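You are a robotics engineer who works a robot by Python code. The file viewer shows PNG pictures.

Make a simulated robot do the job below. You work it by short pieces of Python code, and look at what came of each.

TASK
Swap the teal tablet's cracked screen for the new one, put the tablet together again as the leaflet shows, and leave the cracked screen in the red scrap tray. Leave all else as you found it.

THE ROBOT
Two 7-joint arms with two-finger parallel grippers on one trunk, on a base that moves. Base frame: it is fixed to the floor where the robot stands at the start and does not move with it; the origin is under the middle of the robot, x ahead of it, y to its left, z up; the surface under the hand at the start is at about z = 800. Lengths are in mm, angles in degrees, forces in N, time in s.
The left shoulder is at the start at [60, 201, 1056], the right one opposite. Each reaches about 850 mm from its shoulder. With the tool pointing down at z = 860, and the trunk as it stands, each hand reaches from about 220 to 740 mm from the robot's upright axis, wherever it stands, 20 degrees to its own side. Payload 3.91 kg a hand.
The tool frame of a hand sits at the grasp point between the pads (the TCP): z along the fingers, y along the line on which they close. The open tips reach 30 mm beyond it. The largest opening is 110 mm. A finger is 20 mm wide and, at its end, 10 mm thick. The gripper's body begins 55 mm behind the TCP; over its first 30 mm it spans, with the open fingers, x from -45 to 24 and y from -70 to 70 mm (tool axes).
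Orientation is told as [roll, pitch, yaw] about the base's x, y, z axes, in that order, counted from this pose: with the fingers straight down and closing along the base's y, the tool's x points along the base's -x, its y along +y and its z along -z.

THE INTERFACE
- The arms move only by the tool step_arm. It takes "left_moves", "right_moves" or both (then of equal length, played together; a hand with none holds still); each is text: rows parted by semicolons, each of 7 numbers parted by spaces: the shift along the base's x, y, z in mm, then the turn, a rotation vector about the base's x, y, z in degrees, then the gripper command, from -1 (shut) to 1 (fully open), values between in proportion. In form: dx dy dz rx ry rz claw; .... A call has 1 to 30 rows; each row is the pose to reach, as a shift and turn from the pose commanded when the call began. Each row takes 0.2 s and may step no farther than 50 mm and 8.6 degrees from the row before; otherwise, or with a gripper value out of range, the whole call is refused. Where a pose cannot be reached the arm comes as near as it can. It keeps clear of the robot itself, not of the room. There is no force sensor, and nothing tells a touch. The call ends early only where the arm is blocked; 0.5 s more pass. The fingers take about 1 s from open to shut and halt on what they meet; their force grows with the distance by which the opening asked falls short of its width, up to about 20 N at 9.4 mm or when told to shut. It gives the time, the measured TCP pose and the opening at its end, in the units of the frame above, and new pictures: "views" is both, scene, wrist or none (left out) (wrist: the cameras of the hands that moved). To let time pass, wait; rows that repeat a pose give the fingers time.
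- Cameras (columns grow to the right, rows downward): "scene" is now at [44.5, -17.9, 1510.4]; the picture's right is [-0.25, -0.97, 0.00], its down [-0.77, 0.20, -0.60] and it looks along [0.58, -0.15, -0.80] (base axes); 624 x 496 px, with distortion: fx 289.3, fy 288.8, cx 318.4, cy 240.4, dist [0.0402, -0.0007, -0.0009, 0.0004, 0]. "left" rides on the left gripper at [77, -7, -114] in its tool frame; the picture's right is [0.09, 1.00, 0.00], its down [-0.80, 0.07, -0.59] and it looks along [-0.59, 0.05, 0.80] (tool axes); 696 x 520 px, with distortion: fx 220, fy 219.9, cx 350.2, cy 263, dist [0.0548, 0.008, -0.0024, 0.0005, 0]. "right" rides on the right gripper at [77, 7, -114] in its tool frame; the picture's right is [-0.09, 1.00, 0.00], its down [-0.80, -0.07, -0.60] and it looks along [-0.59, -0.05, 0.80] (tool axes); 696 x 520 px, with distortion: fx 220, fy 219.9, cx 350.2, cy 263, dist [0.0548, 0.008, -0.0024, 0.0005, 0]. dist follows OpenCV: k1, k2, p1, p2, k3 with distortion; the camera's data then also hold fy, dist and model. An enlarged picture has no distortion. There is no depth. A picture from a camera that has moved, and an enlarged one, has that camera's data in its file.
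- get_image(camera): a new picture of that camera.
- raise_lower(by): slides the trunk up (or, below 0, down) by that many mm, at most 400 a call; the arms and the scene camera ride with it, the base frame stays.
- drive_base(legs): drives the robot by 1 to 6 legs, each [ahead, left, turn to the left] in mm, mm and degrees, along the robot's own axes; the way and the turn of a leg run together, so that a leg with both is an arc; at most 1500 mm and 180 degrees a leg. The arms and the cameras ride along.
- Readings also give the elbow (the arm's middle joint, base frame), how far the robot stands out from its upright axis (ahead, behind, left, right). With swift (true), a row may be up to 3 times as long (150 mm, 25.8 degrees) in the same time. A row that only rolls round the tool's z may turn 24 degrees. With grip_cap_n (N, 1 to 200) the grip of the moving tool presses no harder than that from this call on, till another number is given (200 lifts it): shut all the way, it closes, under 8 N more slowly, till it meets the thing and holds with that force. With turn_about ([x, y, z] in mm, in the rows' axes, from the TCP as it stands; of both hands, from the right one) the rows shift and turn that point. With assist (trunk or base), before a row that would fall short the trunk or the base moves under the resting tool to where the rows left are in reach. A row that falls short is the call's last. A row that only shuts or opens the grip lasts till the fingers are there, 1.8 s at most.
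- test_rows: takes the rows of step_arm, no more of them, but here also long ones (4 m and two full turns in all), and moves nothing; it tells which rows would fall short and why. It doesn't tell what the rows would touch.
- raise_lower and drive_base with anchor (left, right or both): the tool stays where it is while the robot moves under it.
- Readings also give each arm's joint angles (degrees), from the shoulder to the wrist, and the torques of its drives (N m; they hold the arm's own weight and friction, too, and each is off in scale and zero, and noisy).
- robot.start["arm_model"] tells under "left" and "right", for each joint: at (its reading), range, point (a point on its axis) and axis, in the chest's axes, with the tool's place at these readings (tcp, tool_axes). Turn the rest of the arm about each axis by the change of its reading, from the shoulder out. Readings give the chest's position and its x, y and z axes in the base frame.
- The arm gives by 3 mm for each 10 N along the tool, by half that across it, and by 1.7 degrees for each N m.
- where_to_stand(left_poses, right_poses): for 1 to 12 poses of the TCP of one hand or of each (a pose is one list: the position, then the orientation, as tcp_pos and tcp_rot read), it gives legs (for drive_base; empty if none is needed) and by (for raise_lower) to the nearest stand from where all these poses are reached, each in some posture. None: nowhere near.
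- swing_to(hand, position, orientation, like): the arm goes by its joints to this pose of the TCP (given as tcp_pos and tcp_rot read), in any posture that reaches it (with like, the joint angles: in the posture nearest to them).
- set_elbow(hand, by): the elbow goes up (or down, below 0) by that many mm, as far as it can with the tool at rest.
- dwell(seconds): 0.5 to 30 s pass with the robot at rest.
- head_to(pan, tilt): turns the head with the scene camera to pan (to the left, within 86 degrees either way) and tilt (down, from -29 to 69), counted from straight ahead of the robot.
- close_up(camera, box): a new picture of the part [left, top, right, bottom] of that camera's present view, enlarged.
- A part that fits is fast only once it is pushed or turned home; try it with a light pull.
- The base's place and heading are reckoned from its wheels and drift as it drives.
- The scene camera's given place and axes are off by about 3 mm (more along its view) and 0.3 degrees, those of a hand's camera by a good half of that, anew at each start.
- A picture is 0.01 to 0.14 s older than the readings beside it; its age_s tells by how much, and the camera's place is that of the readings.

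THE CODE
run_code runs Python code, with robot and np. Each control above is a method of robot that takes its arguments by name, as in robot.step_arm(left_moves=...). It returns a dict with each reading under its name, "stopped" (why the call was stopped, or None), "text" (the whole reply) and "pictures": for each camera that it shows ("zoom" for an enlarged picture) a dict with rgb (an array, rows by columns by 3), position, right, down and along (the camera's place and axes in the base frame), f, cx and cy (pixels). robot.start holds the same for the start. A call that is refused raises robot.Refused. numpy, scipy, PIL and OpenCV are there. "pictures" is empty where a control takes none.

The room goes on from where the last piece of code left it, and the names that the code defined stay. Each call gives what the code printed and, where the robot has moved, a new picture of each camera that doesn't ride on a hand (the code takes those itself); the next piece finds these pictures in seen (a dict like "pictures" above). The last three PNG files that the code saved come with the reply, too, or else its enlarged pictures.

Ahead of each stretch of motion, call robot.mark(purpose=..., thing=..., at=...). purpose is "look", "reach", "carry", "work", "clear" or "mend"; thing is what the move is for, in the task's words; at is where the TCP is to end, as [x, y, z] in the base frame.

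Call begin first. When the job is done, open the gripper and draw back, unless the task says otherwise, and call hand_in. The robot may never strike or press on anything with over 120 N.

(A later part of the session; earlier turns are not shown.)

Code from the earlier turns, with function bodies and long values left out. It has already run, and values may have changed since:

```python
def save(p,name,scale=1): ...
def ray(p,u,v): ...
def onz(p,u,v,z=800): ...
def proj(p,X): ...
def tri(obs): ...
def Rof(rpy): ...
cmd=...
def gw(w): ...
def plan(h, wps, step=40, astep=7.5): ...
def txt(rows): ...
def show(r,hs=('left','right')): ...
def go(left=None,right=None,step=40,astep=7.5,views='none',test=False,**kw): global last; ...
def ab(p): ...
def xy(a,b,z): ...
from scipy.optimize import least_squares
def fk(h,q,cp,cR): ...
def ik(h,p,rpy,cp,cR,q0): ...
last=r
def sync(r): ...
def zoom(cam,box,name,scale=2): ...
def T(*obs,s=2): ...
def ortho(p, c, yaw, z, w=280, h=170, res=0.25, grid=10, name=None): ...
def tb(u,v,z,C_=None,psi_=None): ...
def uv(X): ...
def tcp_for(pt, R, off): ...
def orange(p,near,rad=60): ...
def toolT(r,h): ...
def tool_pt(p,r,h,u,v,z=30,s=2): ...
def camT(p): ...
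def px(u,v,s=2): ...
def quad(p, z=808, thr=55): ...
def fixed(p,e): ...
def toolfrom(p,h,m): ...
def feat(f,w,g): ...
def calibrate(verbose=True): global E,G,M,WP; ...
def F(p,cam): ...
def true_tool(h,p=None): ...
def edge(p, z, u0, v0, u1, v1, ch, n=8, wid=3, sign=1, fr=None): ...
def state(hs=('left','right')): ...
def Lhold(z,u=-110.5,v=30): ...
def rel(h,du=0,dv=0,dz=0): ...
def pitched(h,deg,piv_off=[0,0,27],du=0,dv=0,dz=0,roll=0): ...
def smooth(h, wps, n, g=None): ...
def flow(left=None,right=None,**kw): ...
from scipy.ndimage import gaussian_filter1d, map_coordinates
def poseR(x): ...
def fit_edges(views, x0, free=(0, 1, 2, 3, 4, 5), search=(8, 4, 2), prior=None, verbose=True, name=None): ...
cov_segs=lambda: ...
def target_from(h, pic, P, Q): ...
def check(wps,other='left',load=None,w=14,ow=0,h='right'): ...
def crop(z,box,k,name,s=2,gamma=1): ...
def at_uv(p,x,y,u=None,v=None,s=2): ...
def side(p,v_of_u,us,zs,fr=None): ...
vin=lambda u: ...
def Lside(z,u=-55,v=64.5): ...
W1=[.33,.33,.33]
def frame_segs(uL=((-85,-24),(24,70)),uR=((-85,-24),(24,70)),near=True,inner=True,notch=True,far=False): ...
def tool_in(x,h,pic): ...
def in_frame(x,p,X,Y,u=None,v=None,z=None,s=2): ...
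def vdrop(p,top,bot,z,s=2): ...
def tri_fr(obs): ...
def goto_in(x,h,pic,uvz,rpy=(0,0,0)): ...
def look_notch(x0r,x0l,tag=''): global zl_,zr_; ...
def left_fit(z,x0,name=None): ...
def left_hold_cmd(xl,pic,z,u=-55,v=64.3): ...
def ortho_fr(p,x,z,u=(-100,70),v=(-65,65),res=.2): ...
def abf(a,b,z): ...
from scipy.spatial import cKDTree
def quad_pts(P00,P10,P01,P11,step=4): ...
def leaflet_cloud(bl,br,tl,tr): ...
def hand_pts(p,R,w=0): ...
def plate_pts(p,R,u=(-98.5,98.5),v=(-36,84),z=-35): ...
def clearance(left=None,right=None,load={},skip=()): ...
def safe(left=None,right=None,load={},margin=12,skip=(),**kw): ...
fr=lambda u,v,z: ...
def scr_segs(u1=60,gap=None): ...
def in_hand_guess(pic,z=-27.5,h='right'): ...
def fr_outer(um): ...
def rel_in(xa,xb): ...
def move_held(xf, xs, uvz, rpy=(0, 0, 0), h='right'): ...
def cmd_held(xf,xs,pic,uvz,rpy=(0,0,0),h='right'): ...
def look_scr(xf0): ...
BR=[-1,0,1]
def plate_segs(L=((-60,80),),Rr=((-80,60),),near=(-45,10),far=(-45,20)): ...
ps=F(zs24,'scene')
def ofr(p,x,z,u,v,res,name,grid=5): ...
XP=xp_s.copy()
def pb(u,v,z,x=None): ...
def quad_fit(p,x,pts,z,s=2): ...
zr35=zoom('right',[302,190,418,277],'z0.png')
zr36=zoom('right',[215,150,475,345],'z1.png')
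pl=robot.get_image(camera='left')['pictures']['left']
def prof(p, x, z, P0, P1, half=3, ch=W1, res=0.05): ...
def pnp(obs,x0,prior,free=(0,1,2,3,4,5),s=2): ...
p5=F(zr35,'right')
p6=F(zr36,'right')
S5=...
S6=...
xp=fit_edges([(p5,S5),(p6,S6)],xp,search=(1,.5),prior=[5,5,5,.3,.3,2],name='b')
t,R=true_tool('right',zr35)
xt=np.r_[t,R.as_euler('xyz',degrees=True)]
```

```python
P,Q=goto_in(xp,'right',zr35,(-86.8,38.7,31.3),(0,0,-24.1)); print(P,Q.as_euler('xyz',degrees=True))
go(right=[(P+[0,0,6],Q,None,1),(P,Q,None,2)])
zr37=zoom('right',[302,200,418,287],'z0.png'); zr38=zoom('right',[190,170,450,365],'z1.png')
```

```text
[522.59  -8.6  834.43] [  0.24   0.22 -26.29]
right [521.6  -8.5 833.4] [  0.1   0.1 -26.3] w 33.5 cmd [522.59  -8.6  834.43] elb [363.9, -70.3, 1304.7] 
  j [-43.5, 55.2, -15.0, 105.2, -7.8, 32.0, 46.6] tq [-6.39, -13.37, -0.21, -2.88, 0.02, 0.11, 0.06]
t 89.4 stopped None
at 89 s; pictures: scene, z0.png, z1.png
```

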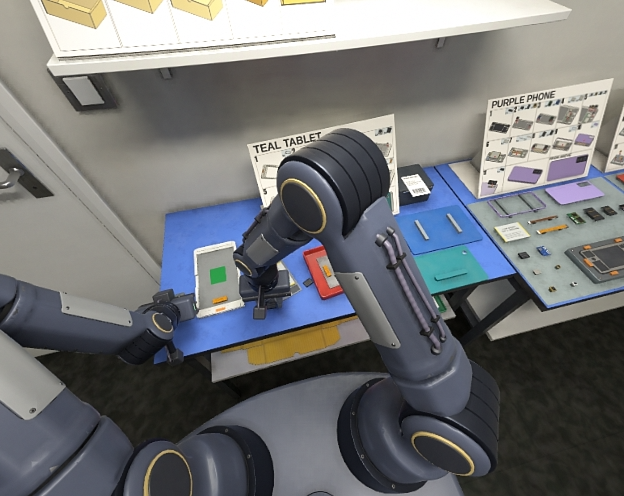

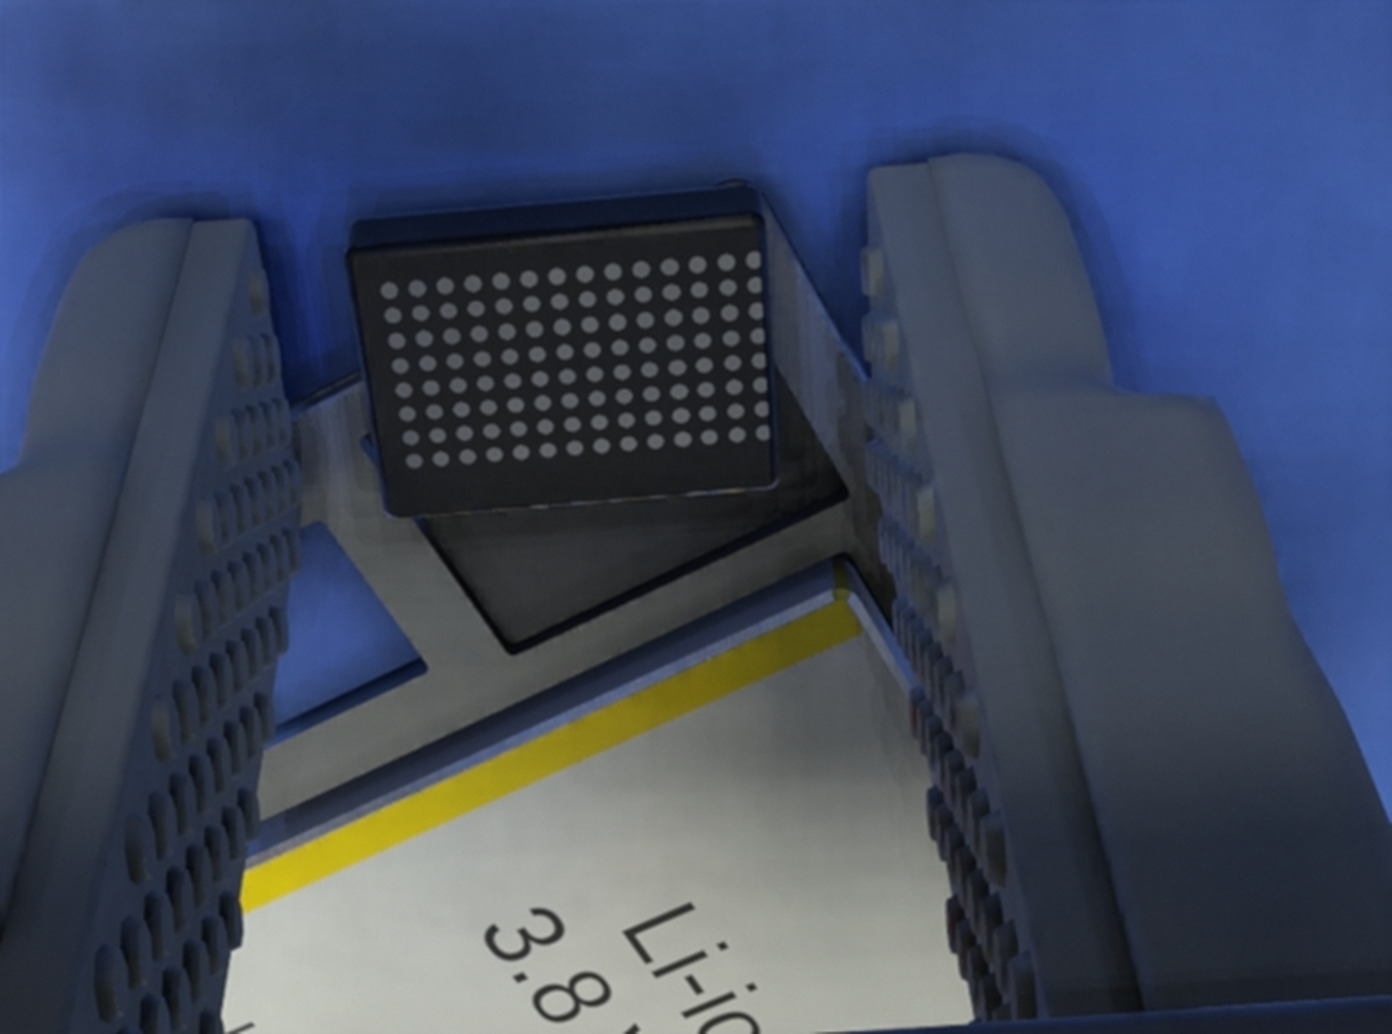

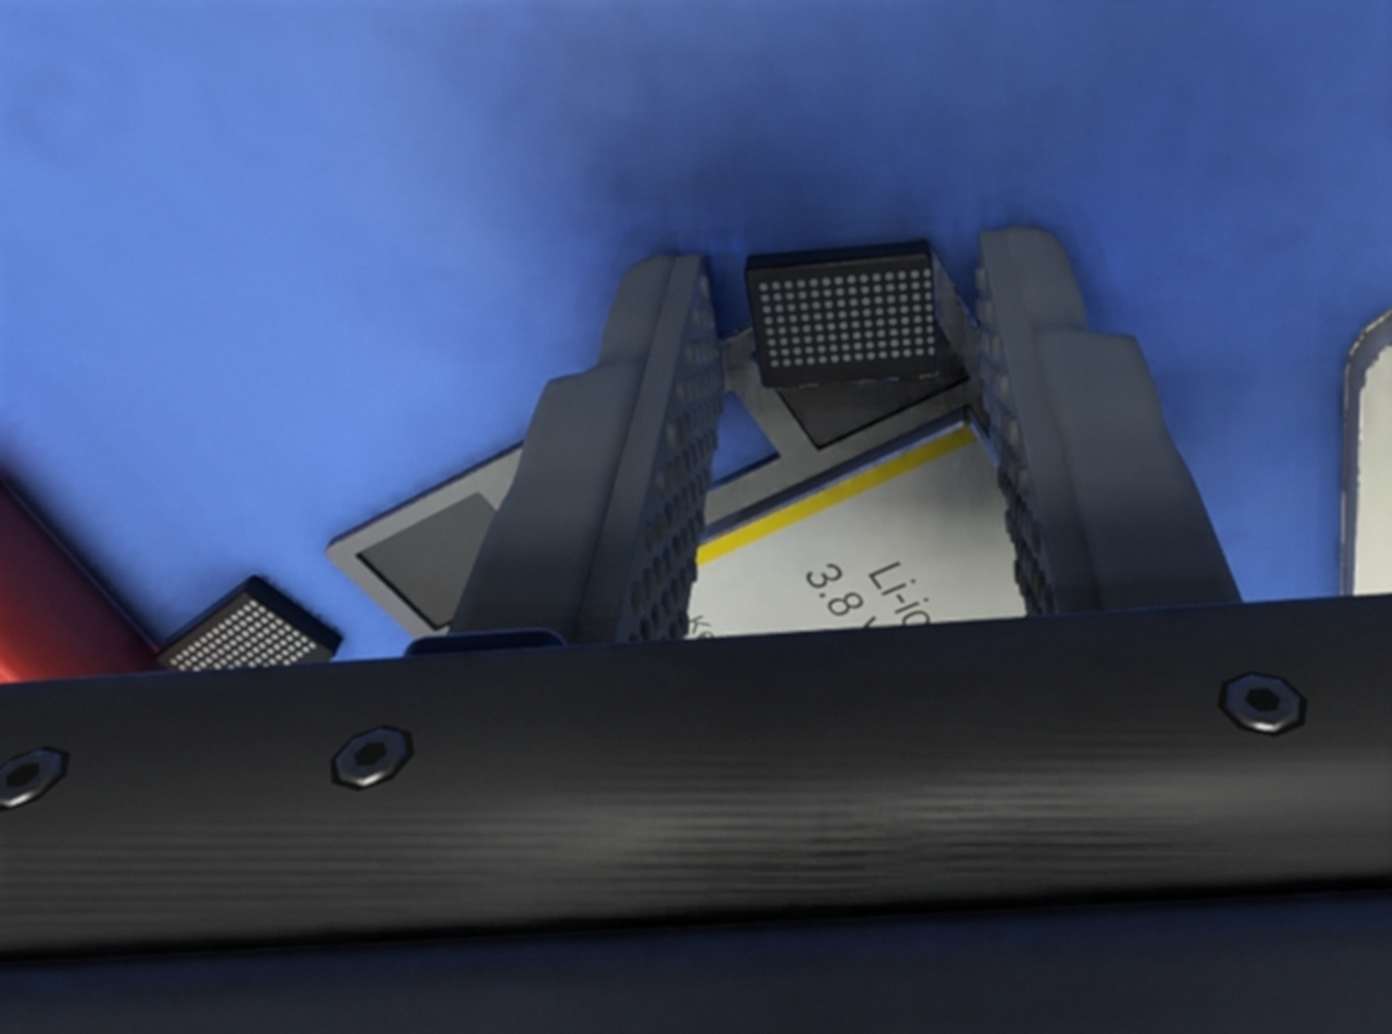

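```python
p5=F(zr37,'right');p6=F(zr38,'right')
xp=pnp([(p5,(-67.85,23.7,0),(512,656)),(p5,(-67.85,48.6,0),(850,495)),(p5,(-86.7,23.7,0),(360,438)),(p5,(-82.95,18.77,0),(320,520)),(p5,(-69.55,18.77,0),(428,669)),(p6,(-86.7,-48.6,0),(355,556)),(p6,(-67.85,-48.6,0),(433,630)),(p6,(-86.7,-23.7,0),(479,491))],xp,[5,5,5,.3,.3,2])
print('tool in plate',tool_in(xp,'right',zr37))
S5=[((-67.85,26,0),(-67.85,46,0),W1,-1),((-76,23.7,0),(-69,23.7,0),W1,-1),((-69,48.6,0),(-76,48.6,0),W1,-1),((-82,18.77,0),(-71,18.77,0),BR,-1),((-69.55,9,0),(-69.55,17,0),[1,0,0],-1)]
S6=[((-89.65,-50,0),(-89.65,-18,0),[1,0,0],-1),((-70,-52.55,0),(-87,-52.55,0),BR,1),((-85,-48.6,0),(-70,-48.6,0),W1,1),((-86.7,-46,0),(-86.7,-26,0),W1,1)]
xp2=fit_edges([(p5,S5),(p6,S6)],xp,search=(1,.5),prior=[5,5,5,.3,.3,2]); print('tool in plate',tool_in(xp2,'right',zr37))
quad_fit(p5,xp2,[(762,213),(778,487),(388,518),(346,251)],3.7)
```

```text
pnp [606.85 -49.7  804.42  -0.15   0.2   -2.09] res mm [-0.23  0.07  0.02  0.05 -0.29  0.04  0.06 -0.17  0.19  0.   -0.21 -0.24
  0.39  0.35  0.05 -0.05]
tool in plate (array([-86.63,  38.92,  31.64]), array([  0.43,  -0.11, -24.3 ]))
fit [606.57 -49.55 804.94  -0.01   0.14  -2.14] uv [ -34.21 -139.06  804.94] n 30 med mm 0.045934187466904995
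tool in plate (array([-86.35,  38.79,  31.1 ]), array([  0.27,  -0.11, -24.25]))
c [-85.99  38.34   3.7 ] len 18.038163954818714 23.91035323715427 dirs -23.880330484560307 -113.92302263826936
at 89 s; pictures: none, as the robot has not moved
```

```python
go(right=[(None,None,-1,1)],grip_cap_n=8)
P,Q=goto_in(xp2,'right',zr37,(-77.85,36.15,33.2),(0,0,0)); print(P,Q.as_euler('xyz',degrees=True))
robot.mark(purpose='mend',thing='speaker',at=[float(P[0]),float(P[1]),834.0])
if last['right_width']>20:
    p_=cmd['right']['p']
    go(right=[(p_+[0,0,3],None,None,1),(P+[0,0,.5],Q,None,4),(P,Q,None,1)])
zr39=zoom('right',[302,200,418,287],'z0.png'); zr40=zoom('right',[170,150,430,345],'z1.png')
```

```text
right [521.2  -8.5 833.9] [  0.   -0.1 -26.2] w 23.6 cmd [522.59  -8.6  834.43] elb [363.7, -69.9, 1302.8] 
  j [-43.8, 55.2, -15.2, 105.2, -7.8, 32.2, 46.8] tq [-5.8, -13.1, 0.39, -2.83, 0.03, 0.23, -0.03]
t 90.7 stopped None
[530.99 -11.55 836.51] [ 0.02  0.35 -2.04]
right [530.8 -12.1 834.8] [-0.2  0.1 -2.1] w 23.6 cmd [530.99 -11.55 836.51] elb [372.9, -87.5, 1297.9] 
  j [-39.0, 54.8, -9.8, 103.3, -16.2, 34.3, 28.7] tq [-6.17, -13.44, 0.03, -2.78, 0.01, 0.15, 0.03]
t 92.2 stopped None
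at 92 s; pictures: scene, z0.png, z1.png
```

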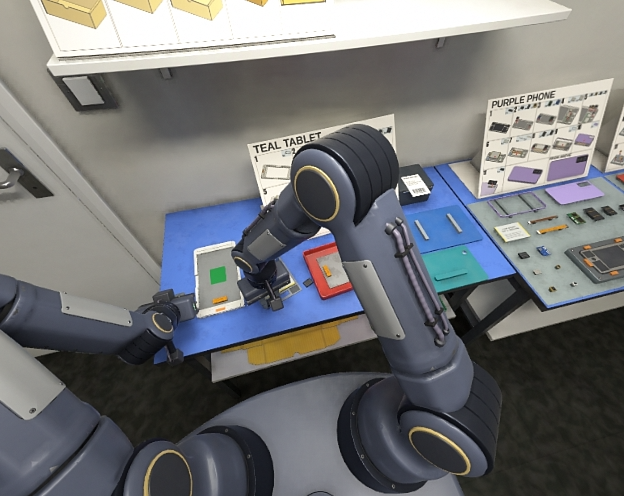

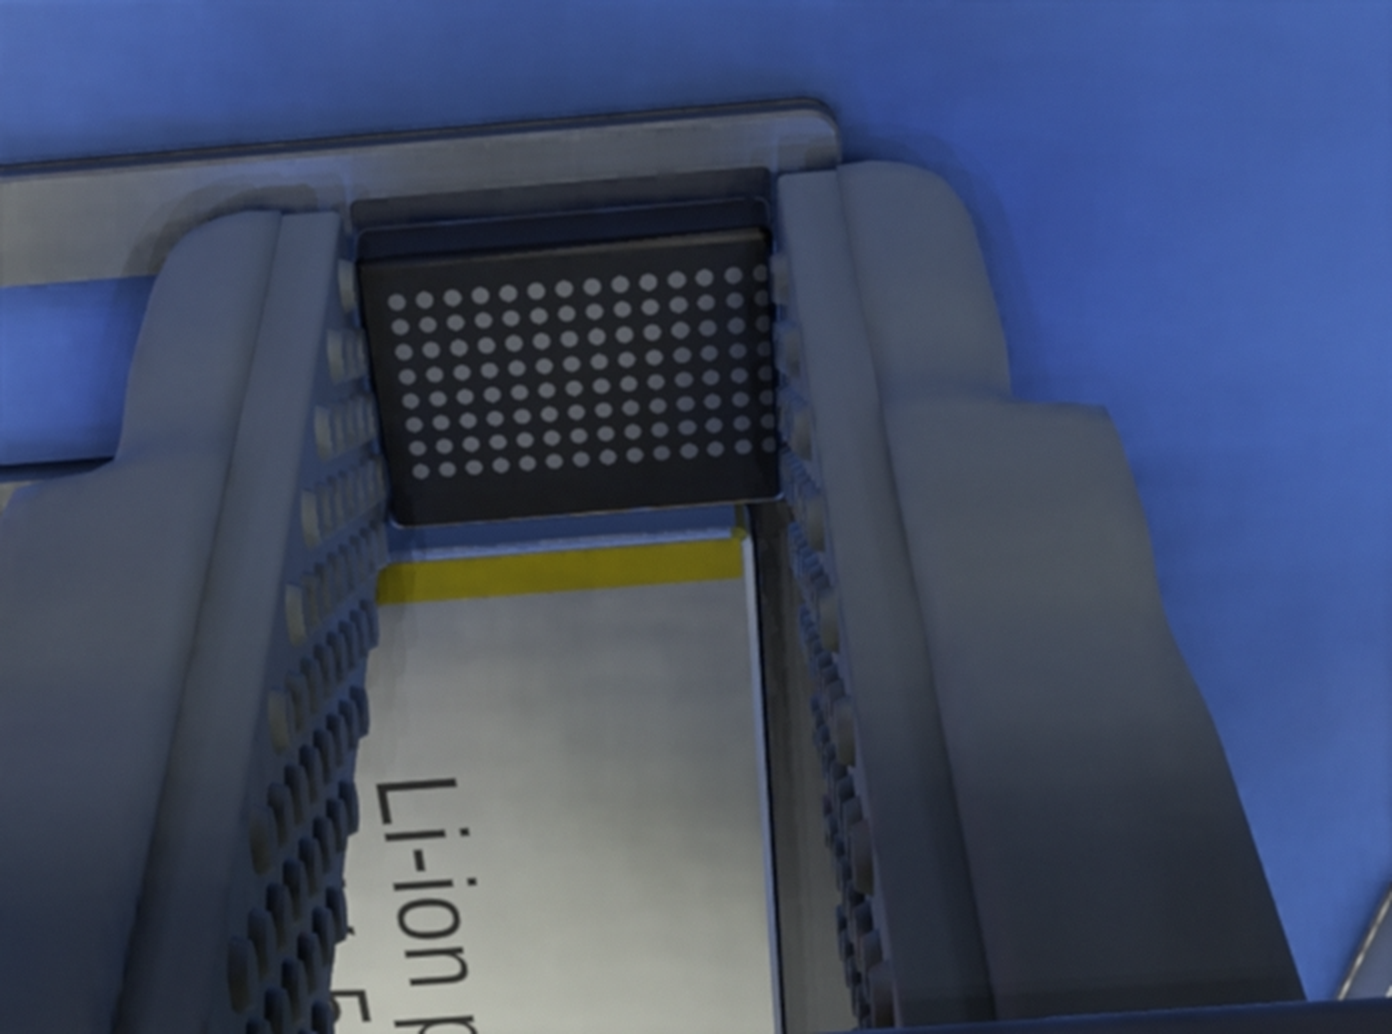

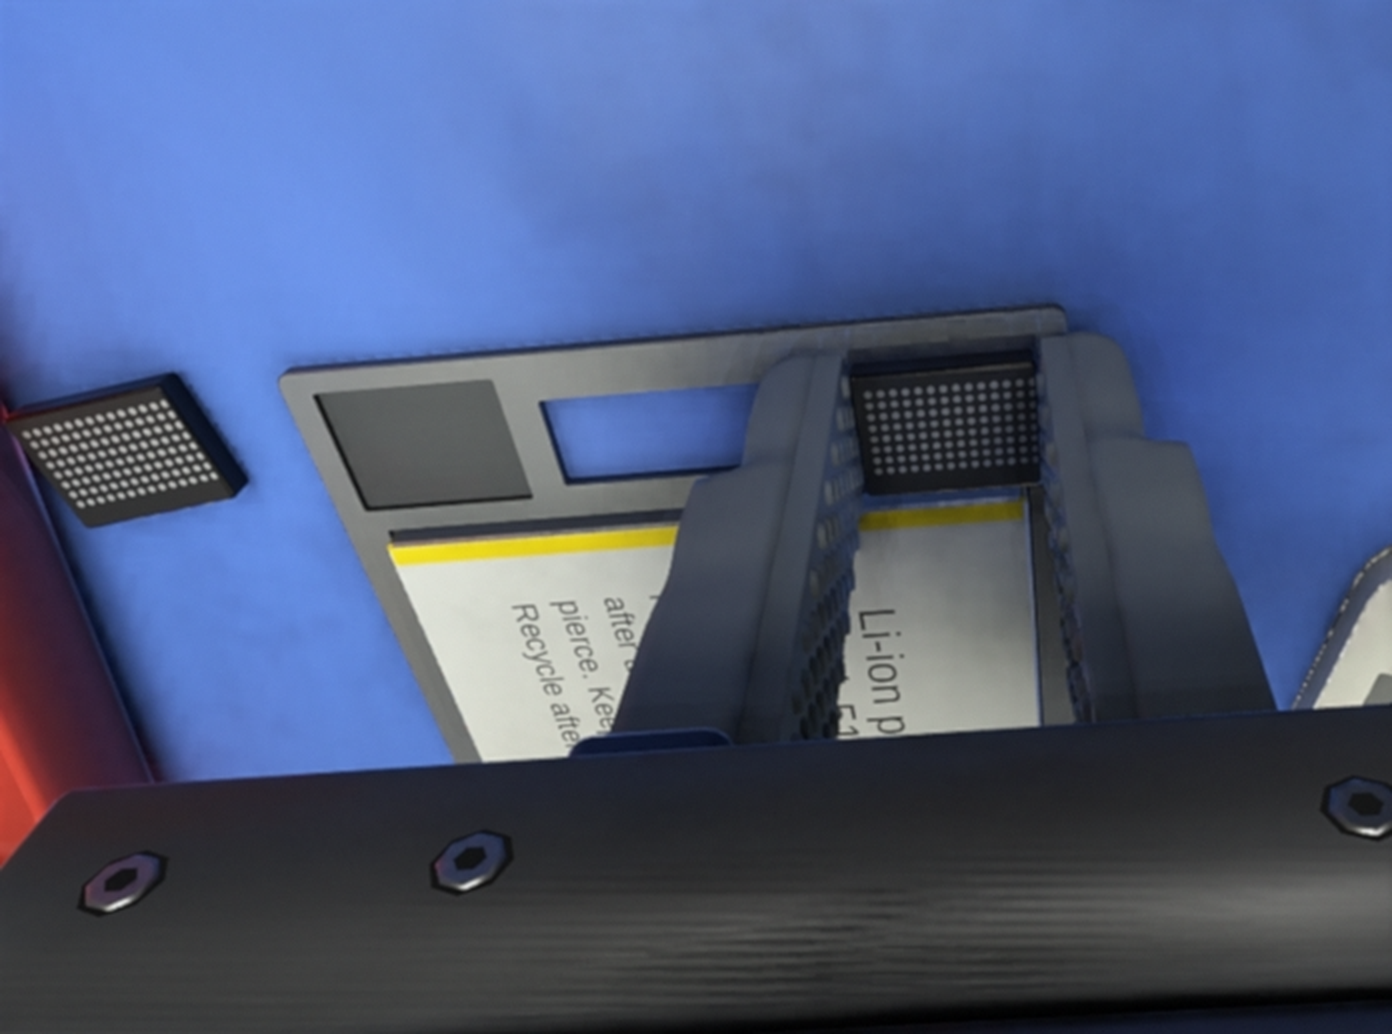

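```python
p5=F(zr39,'right');p6=F(zr40,'right')
S5=[((-86.7,26,0),(-86.7,46,0),W1,1),((-89.65,6,0),(-89.65,49,0),W1,-1)]
S6=[((-89.65,-50,0),(-89.65,0,0),[1,0,0],-1),((-15,-52.55,0),(-87,-52.55,0),BR,1),((-85,-48.6,0),(-70,-48.6,0),W1,-1),((-86.7,-46,0),(-86.7,-26,0),W1,1),((-67.85,-46,0),(-67.85,-26,0),W1,-1),((-85,-23.7,0),(-70,-23.7,0),W1,1),((-82,-18.77,0),(-71,-18.77,0),W1,-1),((-69.55,-16,0),(-69.55,5,0),[1,0,0],-1)]
xp3=pnp([(p5,(-86.7,23.7,0),(350,202)),(p5,(-86.7,48.6,0),(768,166)),(p6,(-86.7,-48.6,0),(313,395)),(p6,(-67.85,-48.6,0),(365,511)),(p6,(-86.7,-23.7,0),(493,379)),(p6,(-67.85,-23.7,0),(532,499)),(p6,(-82.95,-18.77,0),(539,401)),(p6,(-69.55,-18.77,0),(564,485))],xp2,[5,5,5,.3,.3,2])
print('tool in plate',tool_in(xp3,'right',zr39))
xp3=fit_edges([(p5,S5),(p6,S6)],xp3,search=(.7,.5),prior=[5,5,5,.3,.3,2]); tp=tool_in(xp3,'right',zr39); print('tool in plate',tp)
dz=tp[0][2]-31.1
quad_fit(p5,xp3,[(770,227),(781,497),(396,527),(356,262)],3.7+dz)
print(in_frame(xp3,p5,560,214,z=dz),in_frame(xp3,p5,560,184,z=0))
c2=quad_fit(p6,xp3,[(160,385),(231,494),(86,528),(8,421)],1.6)
print(in_frame(xp3,p6,177,373,z=-2.1),in_frame(xp3,p6,247,483,z=-2.1))
print('tray foot',in_frame(xp3,p6,20,445,z=-2.1),in_frame(xp3,p6,155,780,z=-2.1))
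```

```text
pnp [605.29 -51.24 802.66  -0.14   0.13  -2.2 ] res mm [-0.16 -0.03  0.01  0.08 -0.14 -0.26  0.05  0.1   0.02 -0.06  0.42 -0.03
 -0.2  -0.    0.2   0.15]
tool in plate (array([-78.07,  36.41,  33.49]), array([-0.02, -0.15,  0.  ]))
fit [604.87 -50.84 803.17  -0.11   0.05  -1.97] uv [ -35.42 -140.82  803.17] n 67 med mm 0.028523700791807875
tool in plate (array([-77.43,  36.36,  33.08]), array([-0.05, -0.07, -0.23]))
c [-76.18  36.3    5.68] len 17.91580127357821 23.759417654221302 dirs -0.38442161087455295 -89.97517834474667
[-85.32  36.24   1.98] [-86.31  36.32   0.  ]
c [-80.09 -77.52   1.6 ] len 17.273438231840235 23.32861107959294 dirs 5.441138821634037 -81.5568028095664
[-90.24 -66.6   -2.1 ] [-72.84 -64.81  -2.1 ]
tray foot [-81.67 -93.7   -2.1 ] [ -16.84 -106.93   -2.1 ]
at 92 s; pictures: none, as the robot has not moved
```

```python
def relp(du,dv,dz,h='right',x=None): return cmd[h]['p']+pb(du,dv,dz,x)-pb(0,0,0,x)
P=relp(-0.5,-0.05,-2.9)
go(right=[(relp(-0.5,-0.05,-1.0),None,None,1),(P,None,None,2)])
zr41=zoom('right',[302,200,418,287],'z0.png'); zr42=zoom('right',[170,150,430,345],'z1.png')
p5=F(zr41,'right');p6=F(zr42,'right')
xp4=fit_edges([(p5,S5[1:]),(p6,S6)],xp3,search=(4,2,1),prior=[5,5,5,.3,.3,2]); tp=tool_in(xp4,'right',zr41); print('tool in plate',tp)
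```

```text
right [529.2 -12.2 832. ] [-0.1 -0.1 -2.1] w 23.6 cmd [530.49 -11.58 833.61] elb [371.2, -87.3, 1300.1] 
  j [-39.0, 55.2, -9.9, 103.4, -16.2, 33.8, 28.9] tq [-6.06, -12.9, 0.66, -2.59, -0.06, 0.35, 0.0]
t 93.0 stopped None
fit [605.32 -50.63 802.95  -0.11   0.02  -1.91] uv [ -35.06 -140.47  802.95] n 60 med mm 0.026857565020913448
tool in plate (array([-77.96,  36.57,  31.04]), array([-0.1 , -0.04, -0.41]))
at 93 s; pictures: scene, z0.png, z1.png
```

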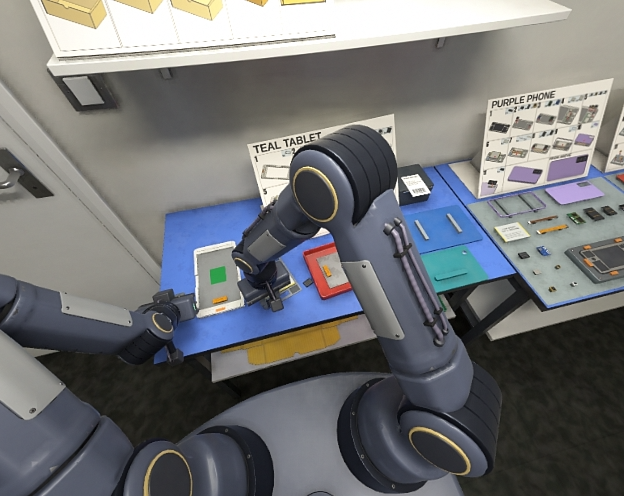

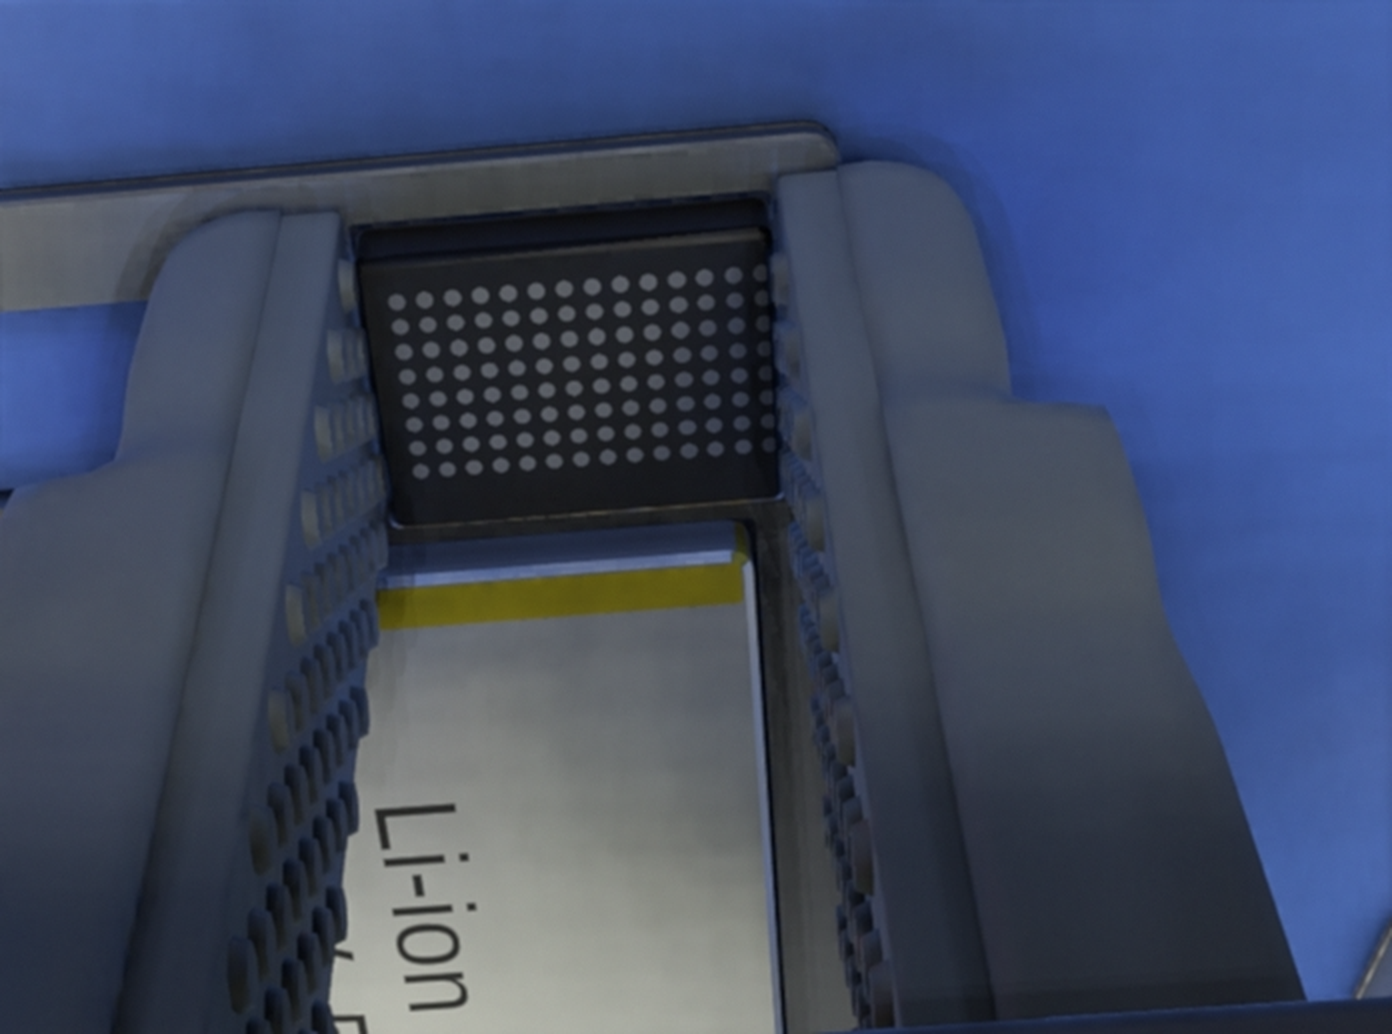

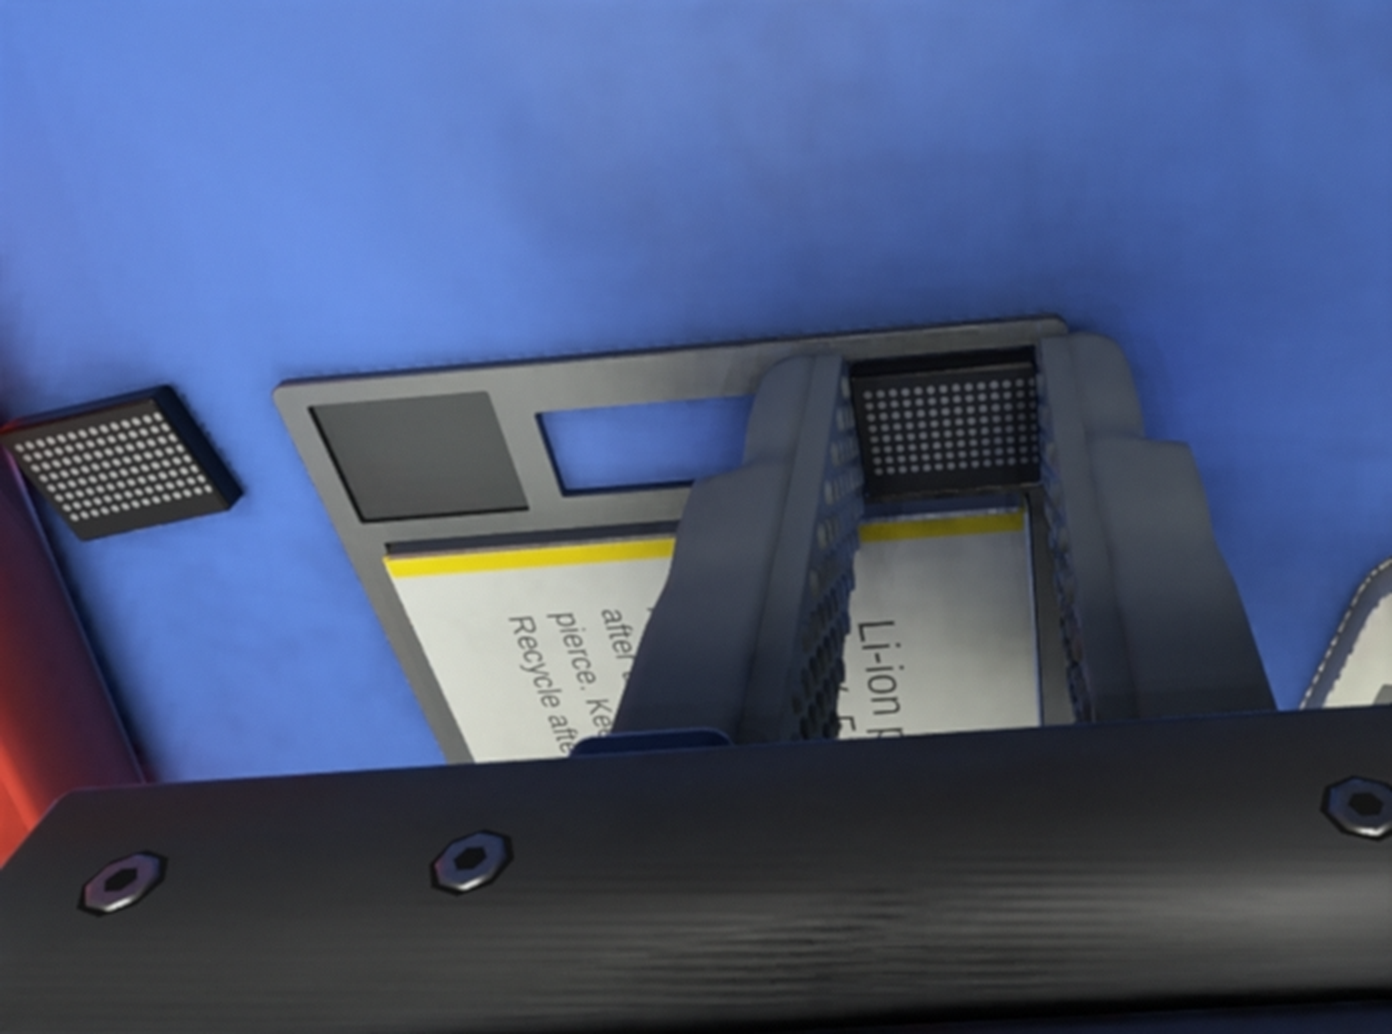

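```python
go(right=[(relp(0,-0.15,-0.3),None,gw(30),2)])
zr43=zoom('right',[302,200,418,287],'z0.png')
```

```text
right [528.7 -12.1 831.8] [-0.1  0.  -2.1] w 29.4 cmd [530.48 -11.73 833.31] elb [373.4, -85.5, 1298.6] 
  j [-39.0, 55.2, -9.9, 103.4, -16.2, 33.8, 28.9] tq [-5.49, -12.59, 0.76, -3.04, -0.01, 0.23, 0.01]
t 94.1 stopped None
at 94 s; pictures: scene, z0.png
```

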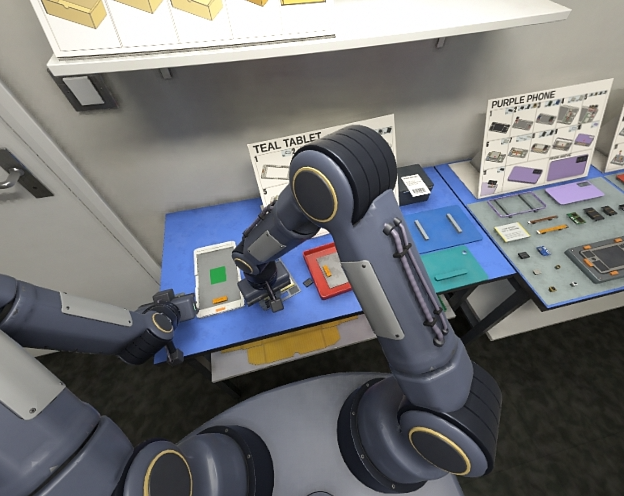

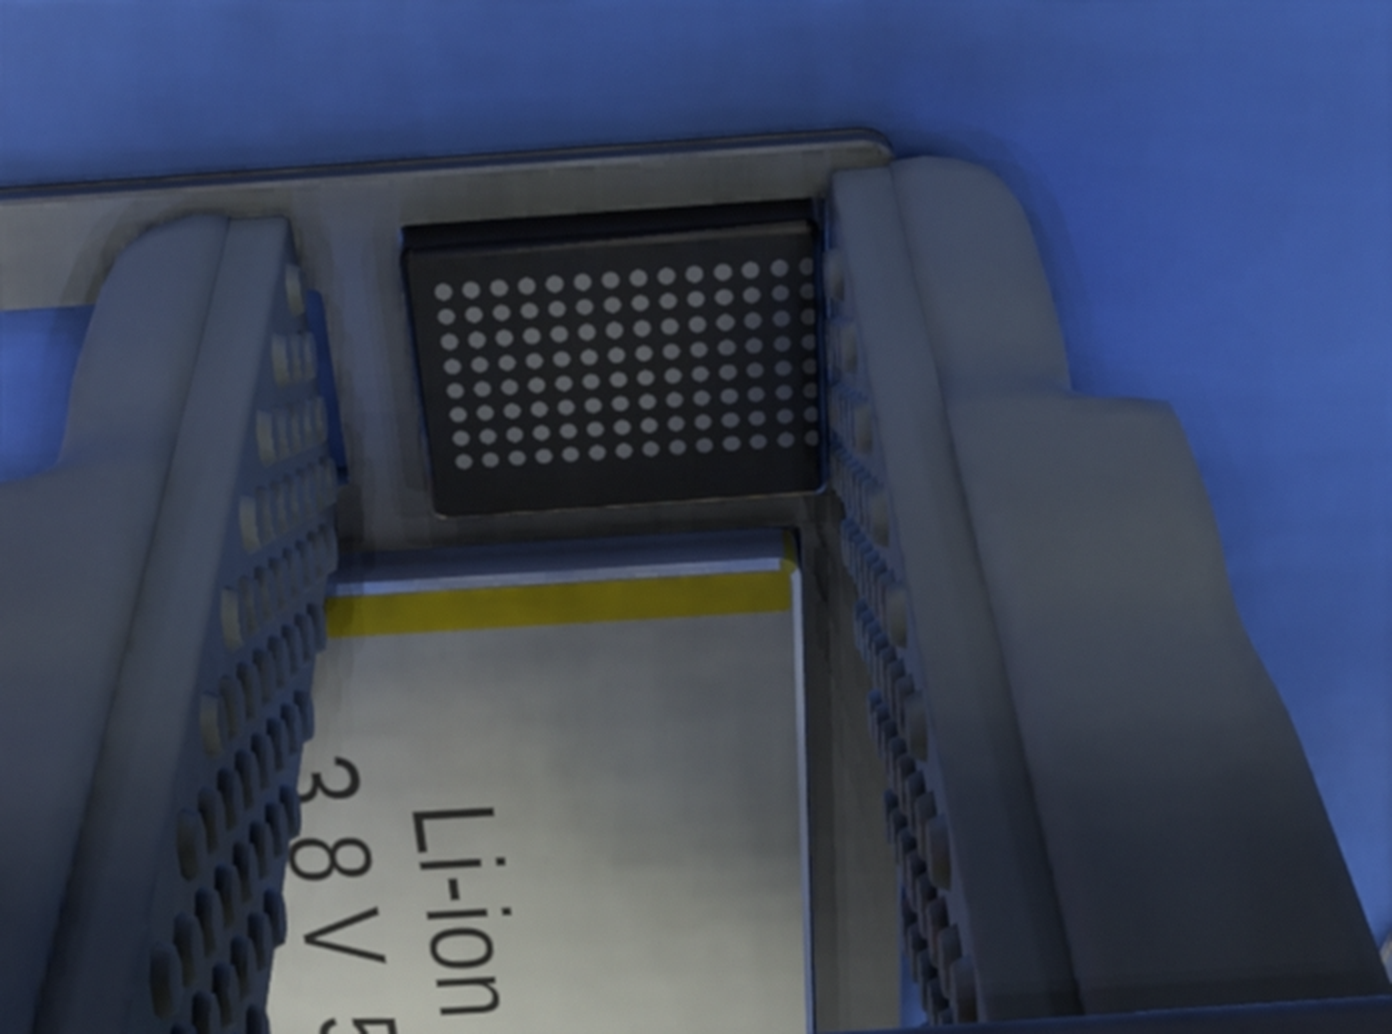

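```python
p_=cmd['right']['p'].copy()
tgt=pb(-81.1,-69.5,851,xp3)
robot.mark(purpose='mend',thing='speaker',at=[float(tgt[0]),float(tgt[1]),833.0])
safe(right=[(p_+[0,0,14],[0,0.3,-2.1],gw(30),1.5),((p_+tgt)/2+[0,0,20],[0,0.3,-44],gw(28)),(tgt,[0,0.2,-85],gw(27))],margin=4)
zr44=zoom('right',[302,190,418,277],'z0.png'); zr45=zoom('right',[200,30,520,270],'z1.png')
```

```text
{('right', 'tray'): (8.1, 15.0), 'hands': (66.2, 1.5)}
right [ 519.6 -118.7  850.8] [ -0.2  -0.1 -85.2] w 28.2 cmd [ 521.43 -117.52  851.  ] elb [350.5, -94.1, 1317.9] 
  j [-41.1, 50.7, -31.1, 107.8, 8.1, 33.2, 76.6] tq [-5.53, -11.72, -0.56, -3.26, -0.08, 0.15, -0.09]
t 97.5 stopped None
at 97 s; pictures: scene, z0.png, z1.png
```

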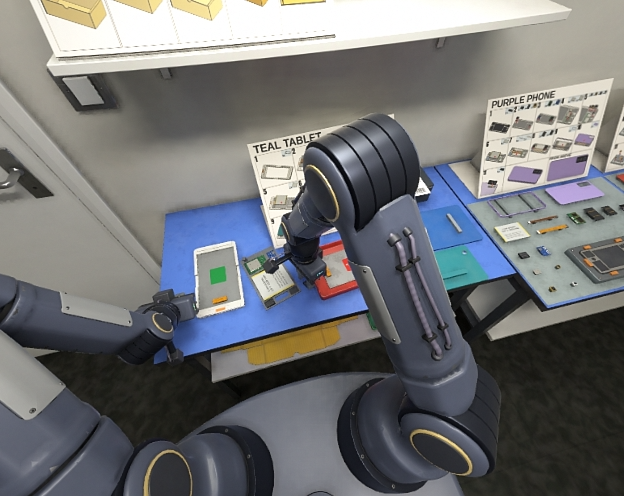

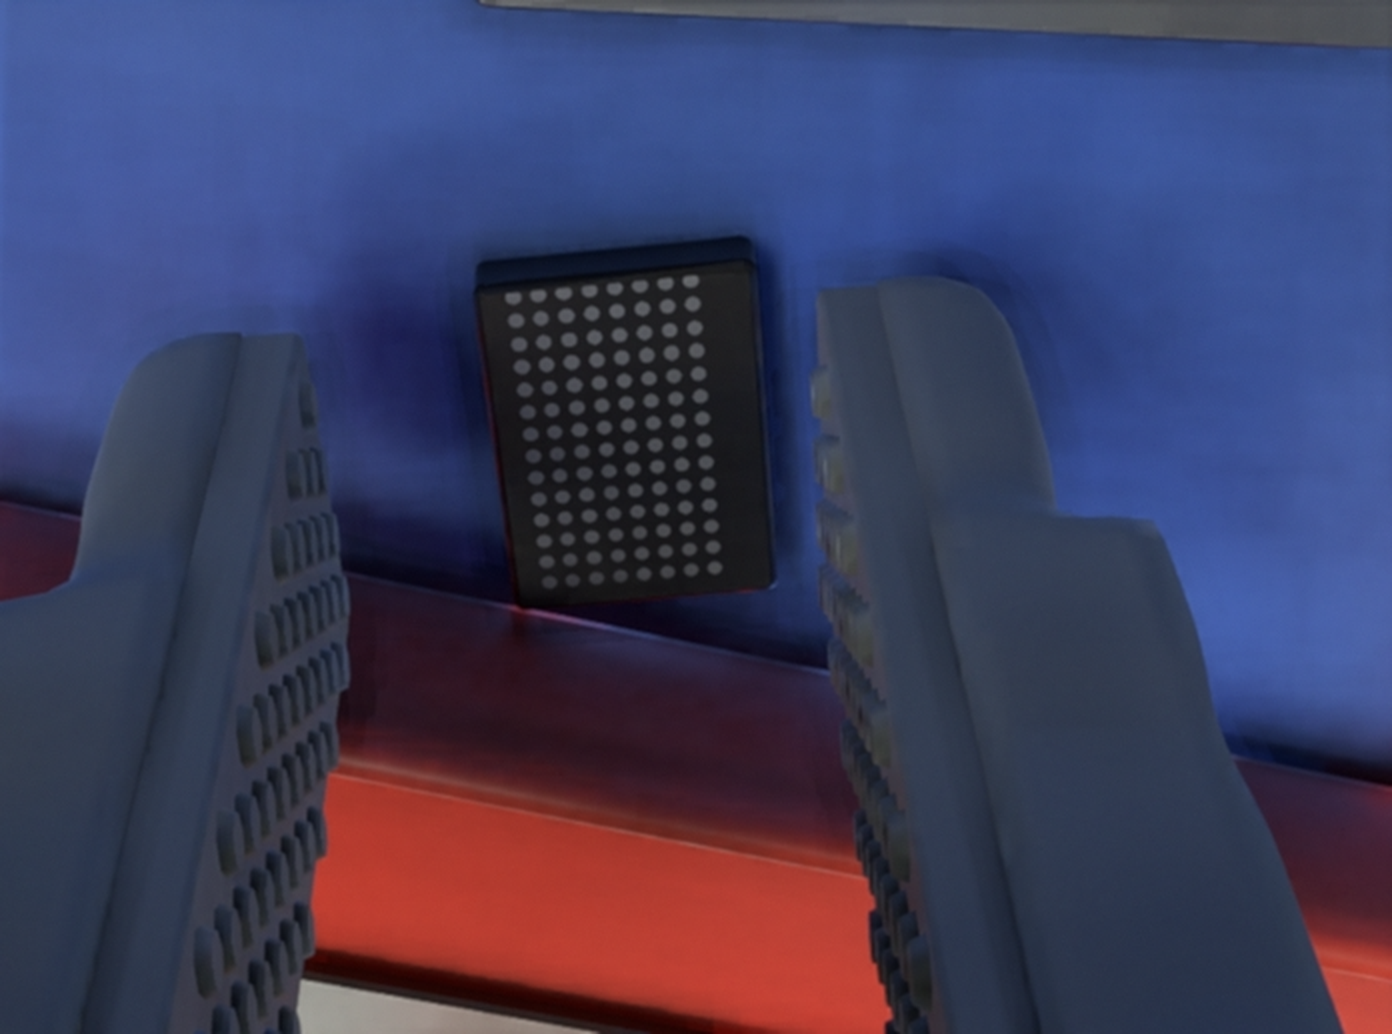

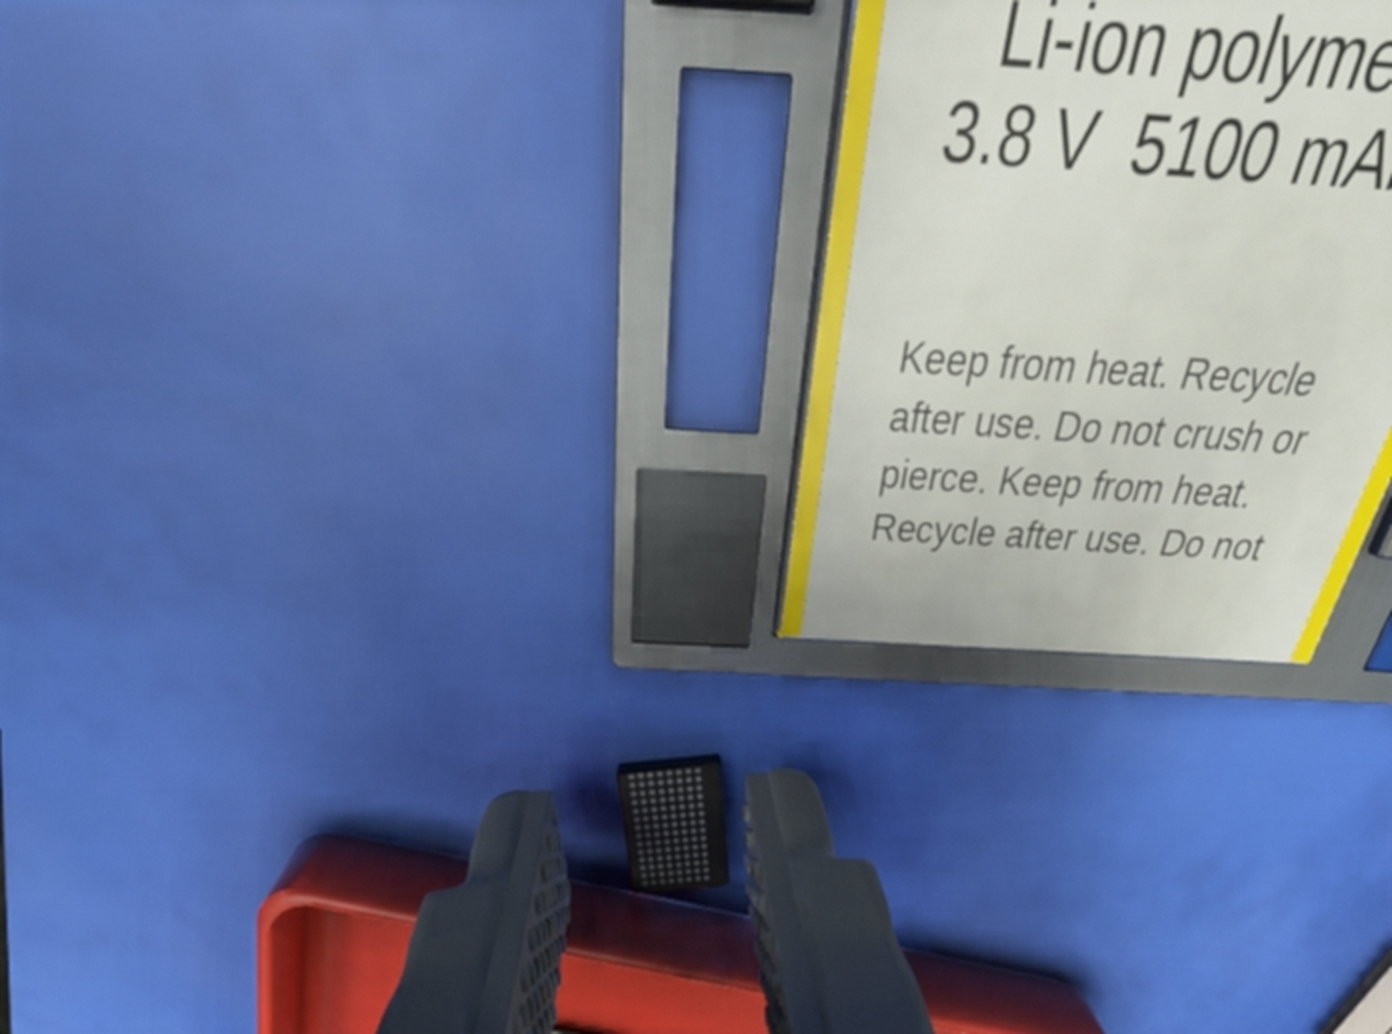

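```python
from scipy import ndimage as ndi
def dots(z,box):
    g=z['rgb'].astype(np.float32).mean(2); b=[int(v/2) for v in box]; sub=g[b[1]:b[3],b[0]:b[2]]
    sm=ndi.gaussian_filter(sub,1.5); d=sm-ndi.gaussian_filter(sub,5)
    mx=(d==ndi.maximum_filter(d,7))&(d>0.45*np.percentile(d,97)); ys,xs=np.nonzero(mx); out=[]
    for y,x in zip(ys,xs):
        if 0<y<d.shape[0]-1 and 0<x<d.shape[1]-1:
            dx=.5*(d[y,x-1]-d[y,x+1])/(d[y,x-1]-2*d[y,x]+d[y,x+1]); dy=.5*(d[y-1,x]-d[y+1,x])/(d[y-1,x]-2*d[y,x]+d[y+1,x]); out.append((x+dx+b[0],y+dy+b[1]))
    return np.array(out)
def tool_pose(z,h='right'):
    t,R=true_tool(h,z); return np.r_[t,R.as_euler('xyz',degrees=True)]
p9=F(zr39,'right'); xt9=tool_pose(zr39)
D=dots(zr39,[380,262,760,485]); G=np.array([in_frame(xt9,p9,(a+.5)*2-.5,(b+.5)*2-.5,z=-26.3) for a,b in D])
c9=quad_fit(p9,xt9,[(770,227),(781,497),(396,527),(356,262)],-26.3)
g0=in_frame(xt9,p9,397,302,z=-26.3); gu=(in_frame(xt9,p9,421,472,z=-26.3)-g0)/7; gv=(in_frame(xt9,p9,734,275,z=-26.3)-g0)/12
ij=np.round(np.linalg.lstsq(np.c_[gu,gv],(G-g0).T,rcond=None)[0].T); ok=(np.linalg.norm(g0+ij@np.array([gu,gv])-G,axis=1)<.35)&(ij[:,1]<=12)&(ij[:,1]>=0)&(ij[:,0]>=0)&(ij[:,0]<=7)
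co=np.linalg.lstsq(np.c_[np.ones(ok.sum()),ij[ok]],G[ok],rcond=None)[0]; print(ok.sum(),co,np.linalg.norm(co[1]),np.linalg.norm(co[2]),co[0]-c9)
DU,DV=np.linalg.norm(co[1]),np.linalg.norm(co[2]); D0=(co[0]-c9)*[1,1,0]
GRID=np.array([D0+[i*DU,j*DV,0] for i in range(8) for j in range(13)])
def spk_fit(z,corners,box,x0,h='right'):
    # corners: pixels (x2) of dots (i,j)=(0,0),(7,0),(0,12)
    p=F(z,h); x=pnp([(p,GRID[0],corners[0]),(p,GRID[7*13],corners[1]),(p,GRID[12],corners[2])],x0,[9,9,9,.2,.2,9])
    D=dots(z,box); q=proj(p,x[:3]+Rof(x[3:]).apply(GRID)); d,i=cKDTree(D).query(q); ok=d<2.5
    import io,contextlib
    with contextlib.redirect_stdout(io.StringIO()): x2=pnp([(p,GRID[k],D[i[k]]) for k in np.nonzero(ok)[0]],np.r_[x[:3],x0[3:5],x[5]],[9,9,9,.3,.3,9],s=1)
    print('speaker',x2,'n',ok.sum()); return x2
xs2=spk_fit(zr44,[(549,582),(716,568),(516,321)],[490,300,740,600],np.r_[pb(-80.1,-77.5,804.5,xp3),0,0,5])
print('tool in speaker',tool_in(xs2,'right',zr44))
p4=F(zr44,'right'); print('rim',in_frame(xs2,p4,340,775,z=21),in_frame(xs2,p4,860,877,z=21),'foot',in_frame(xs2,p4,10,503,z=-3.7),in_frame(xs2,p4,350,572,z=-3.7),in_frame(xs2,p4,820,670,z=-3.7))
```

```text
c [  0.63   0.02 -26.3 ] len 17.76199449961859 23.569340266225282 dirs -0.1544277465065033 -89.7742336859902
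104 [[ -5.53  -9.79 -26.3 ]
 [  1.62   0.     0.  ]
 [ -0.     1.61  -0.  ]] 1.6165244281654823 1.6142157446927385 [-6.16 -9.82  0.  ]
pnp [ 524.42 -124.23  805.29    0.01   -0.      5.63] res mm [ 0.04  0.04 -0.05 -0.01  0.01 -0.03]
speaker [ 524.39 -124.27  805.18    0.09    0.01    5.58] n 104
tool in speaker (array([-2.5 ,  7.24, 45.12]), array([ -0.24,  -0.31, -90.94]))
rim [-19.    -9.99  21.  ] [ 12.83 -21.18  21.  ] foot [-42.46  -2.03  -3.7 ] [-20.15  -9.76  -3.7 ] [ 12.03 -21.14  -3.7 ]
at 97 s; pictures: none, as the robot has not moved
```

```python
P,Q=goto_in(xs2,'right',zr44,(0,7.0,27.7),(0,0,-90)); print(P,Q.as_euler('xyz',degrees=True))
go(right=[(P+[0,0,7],Q,None,1),(P,Q,None,2)])
zr46=zoom('right',[302,200,418,287],'z0.png')
def spk_track(z,x0,h='right'):
    p=F(z,h); q=proj(p,x0[:3]+Rof(x0[3:]).apply(GRID)); box=[2*q[:,0].min()-60,2*q[:,1].min()-60,2*q[:,0].max()+60,2*q[:,1].max()+60]; box=[max(0,b) for b in box]
    D=dots(z,box); return D,q
```

```text
[ 523.93 -117.49  833.58] [  0.24   0.51 -84.06]
right [ 521.7 -120.1  832.9] [ -0.1   0.2 -84.2] w 28.2 cmd [ 523.93 -117.49  833.58] elb [360.8, -95.4, 1307.3] 
  j [-38.8, 52.9, -29.4, 107.2, 8.5, 30.7, 75.0] tq [-5.94, -12.07, -0.25, -3.06, 0.08, 0.13, -0.04]
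t 98.3 stopped None
at 98 s; pictures: scene, z0.png
```

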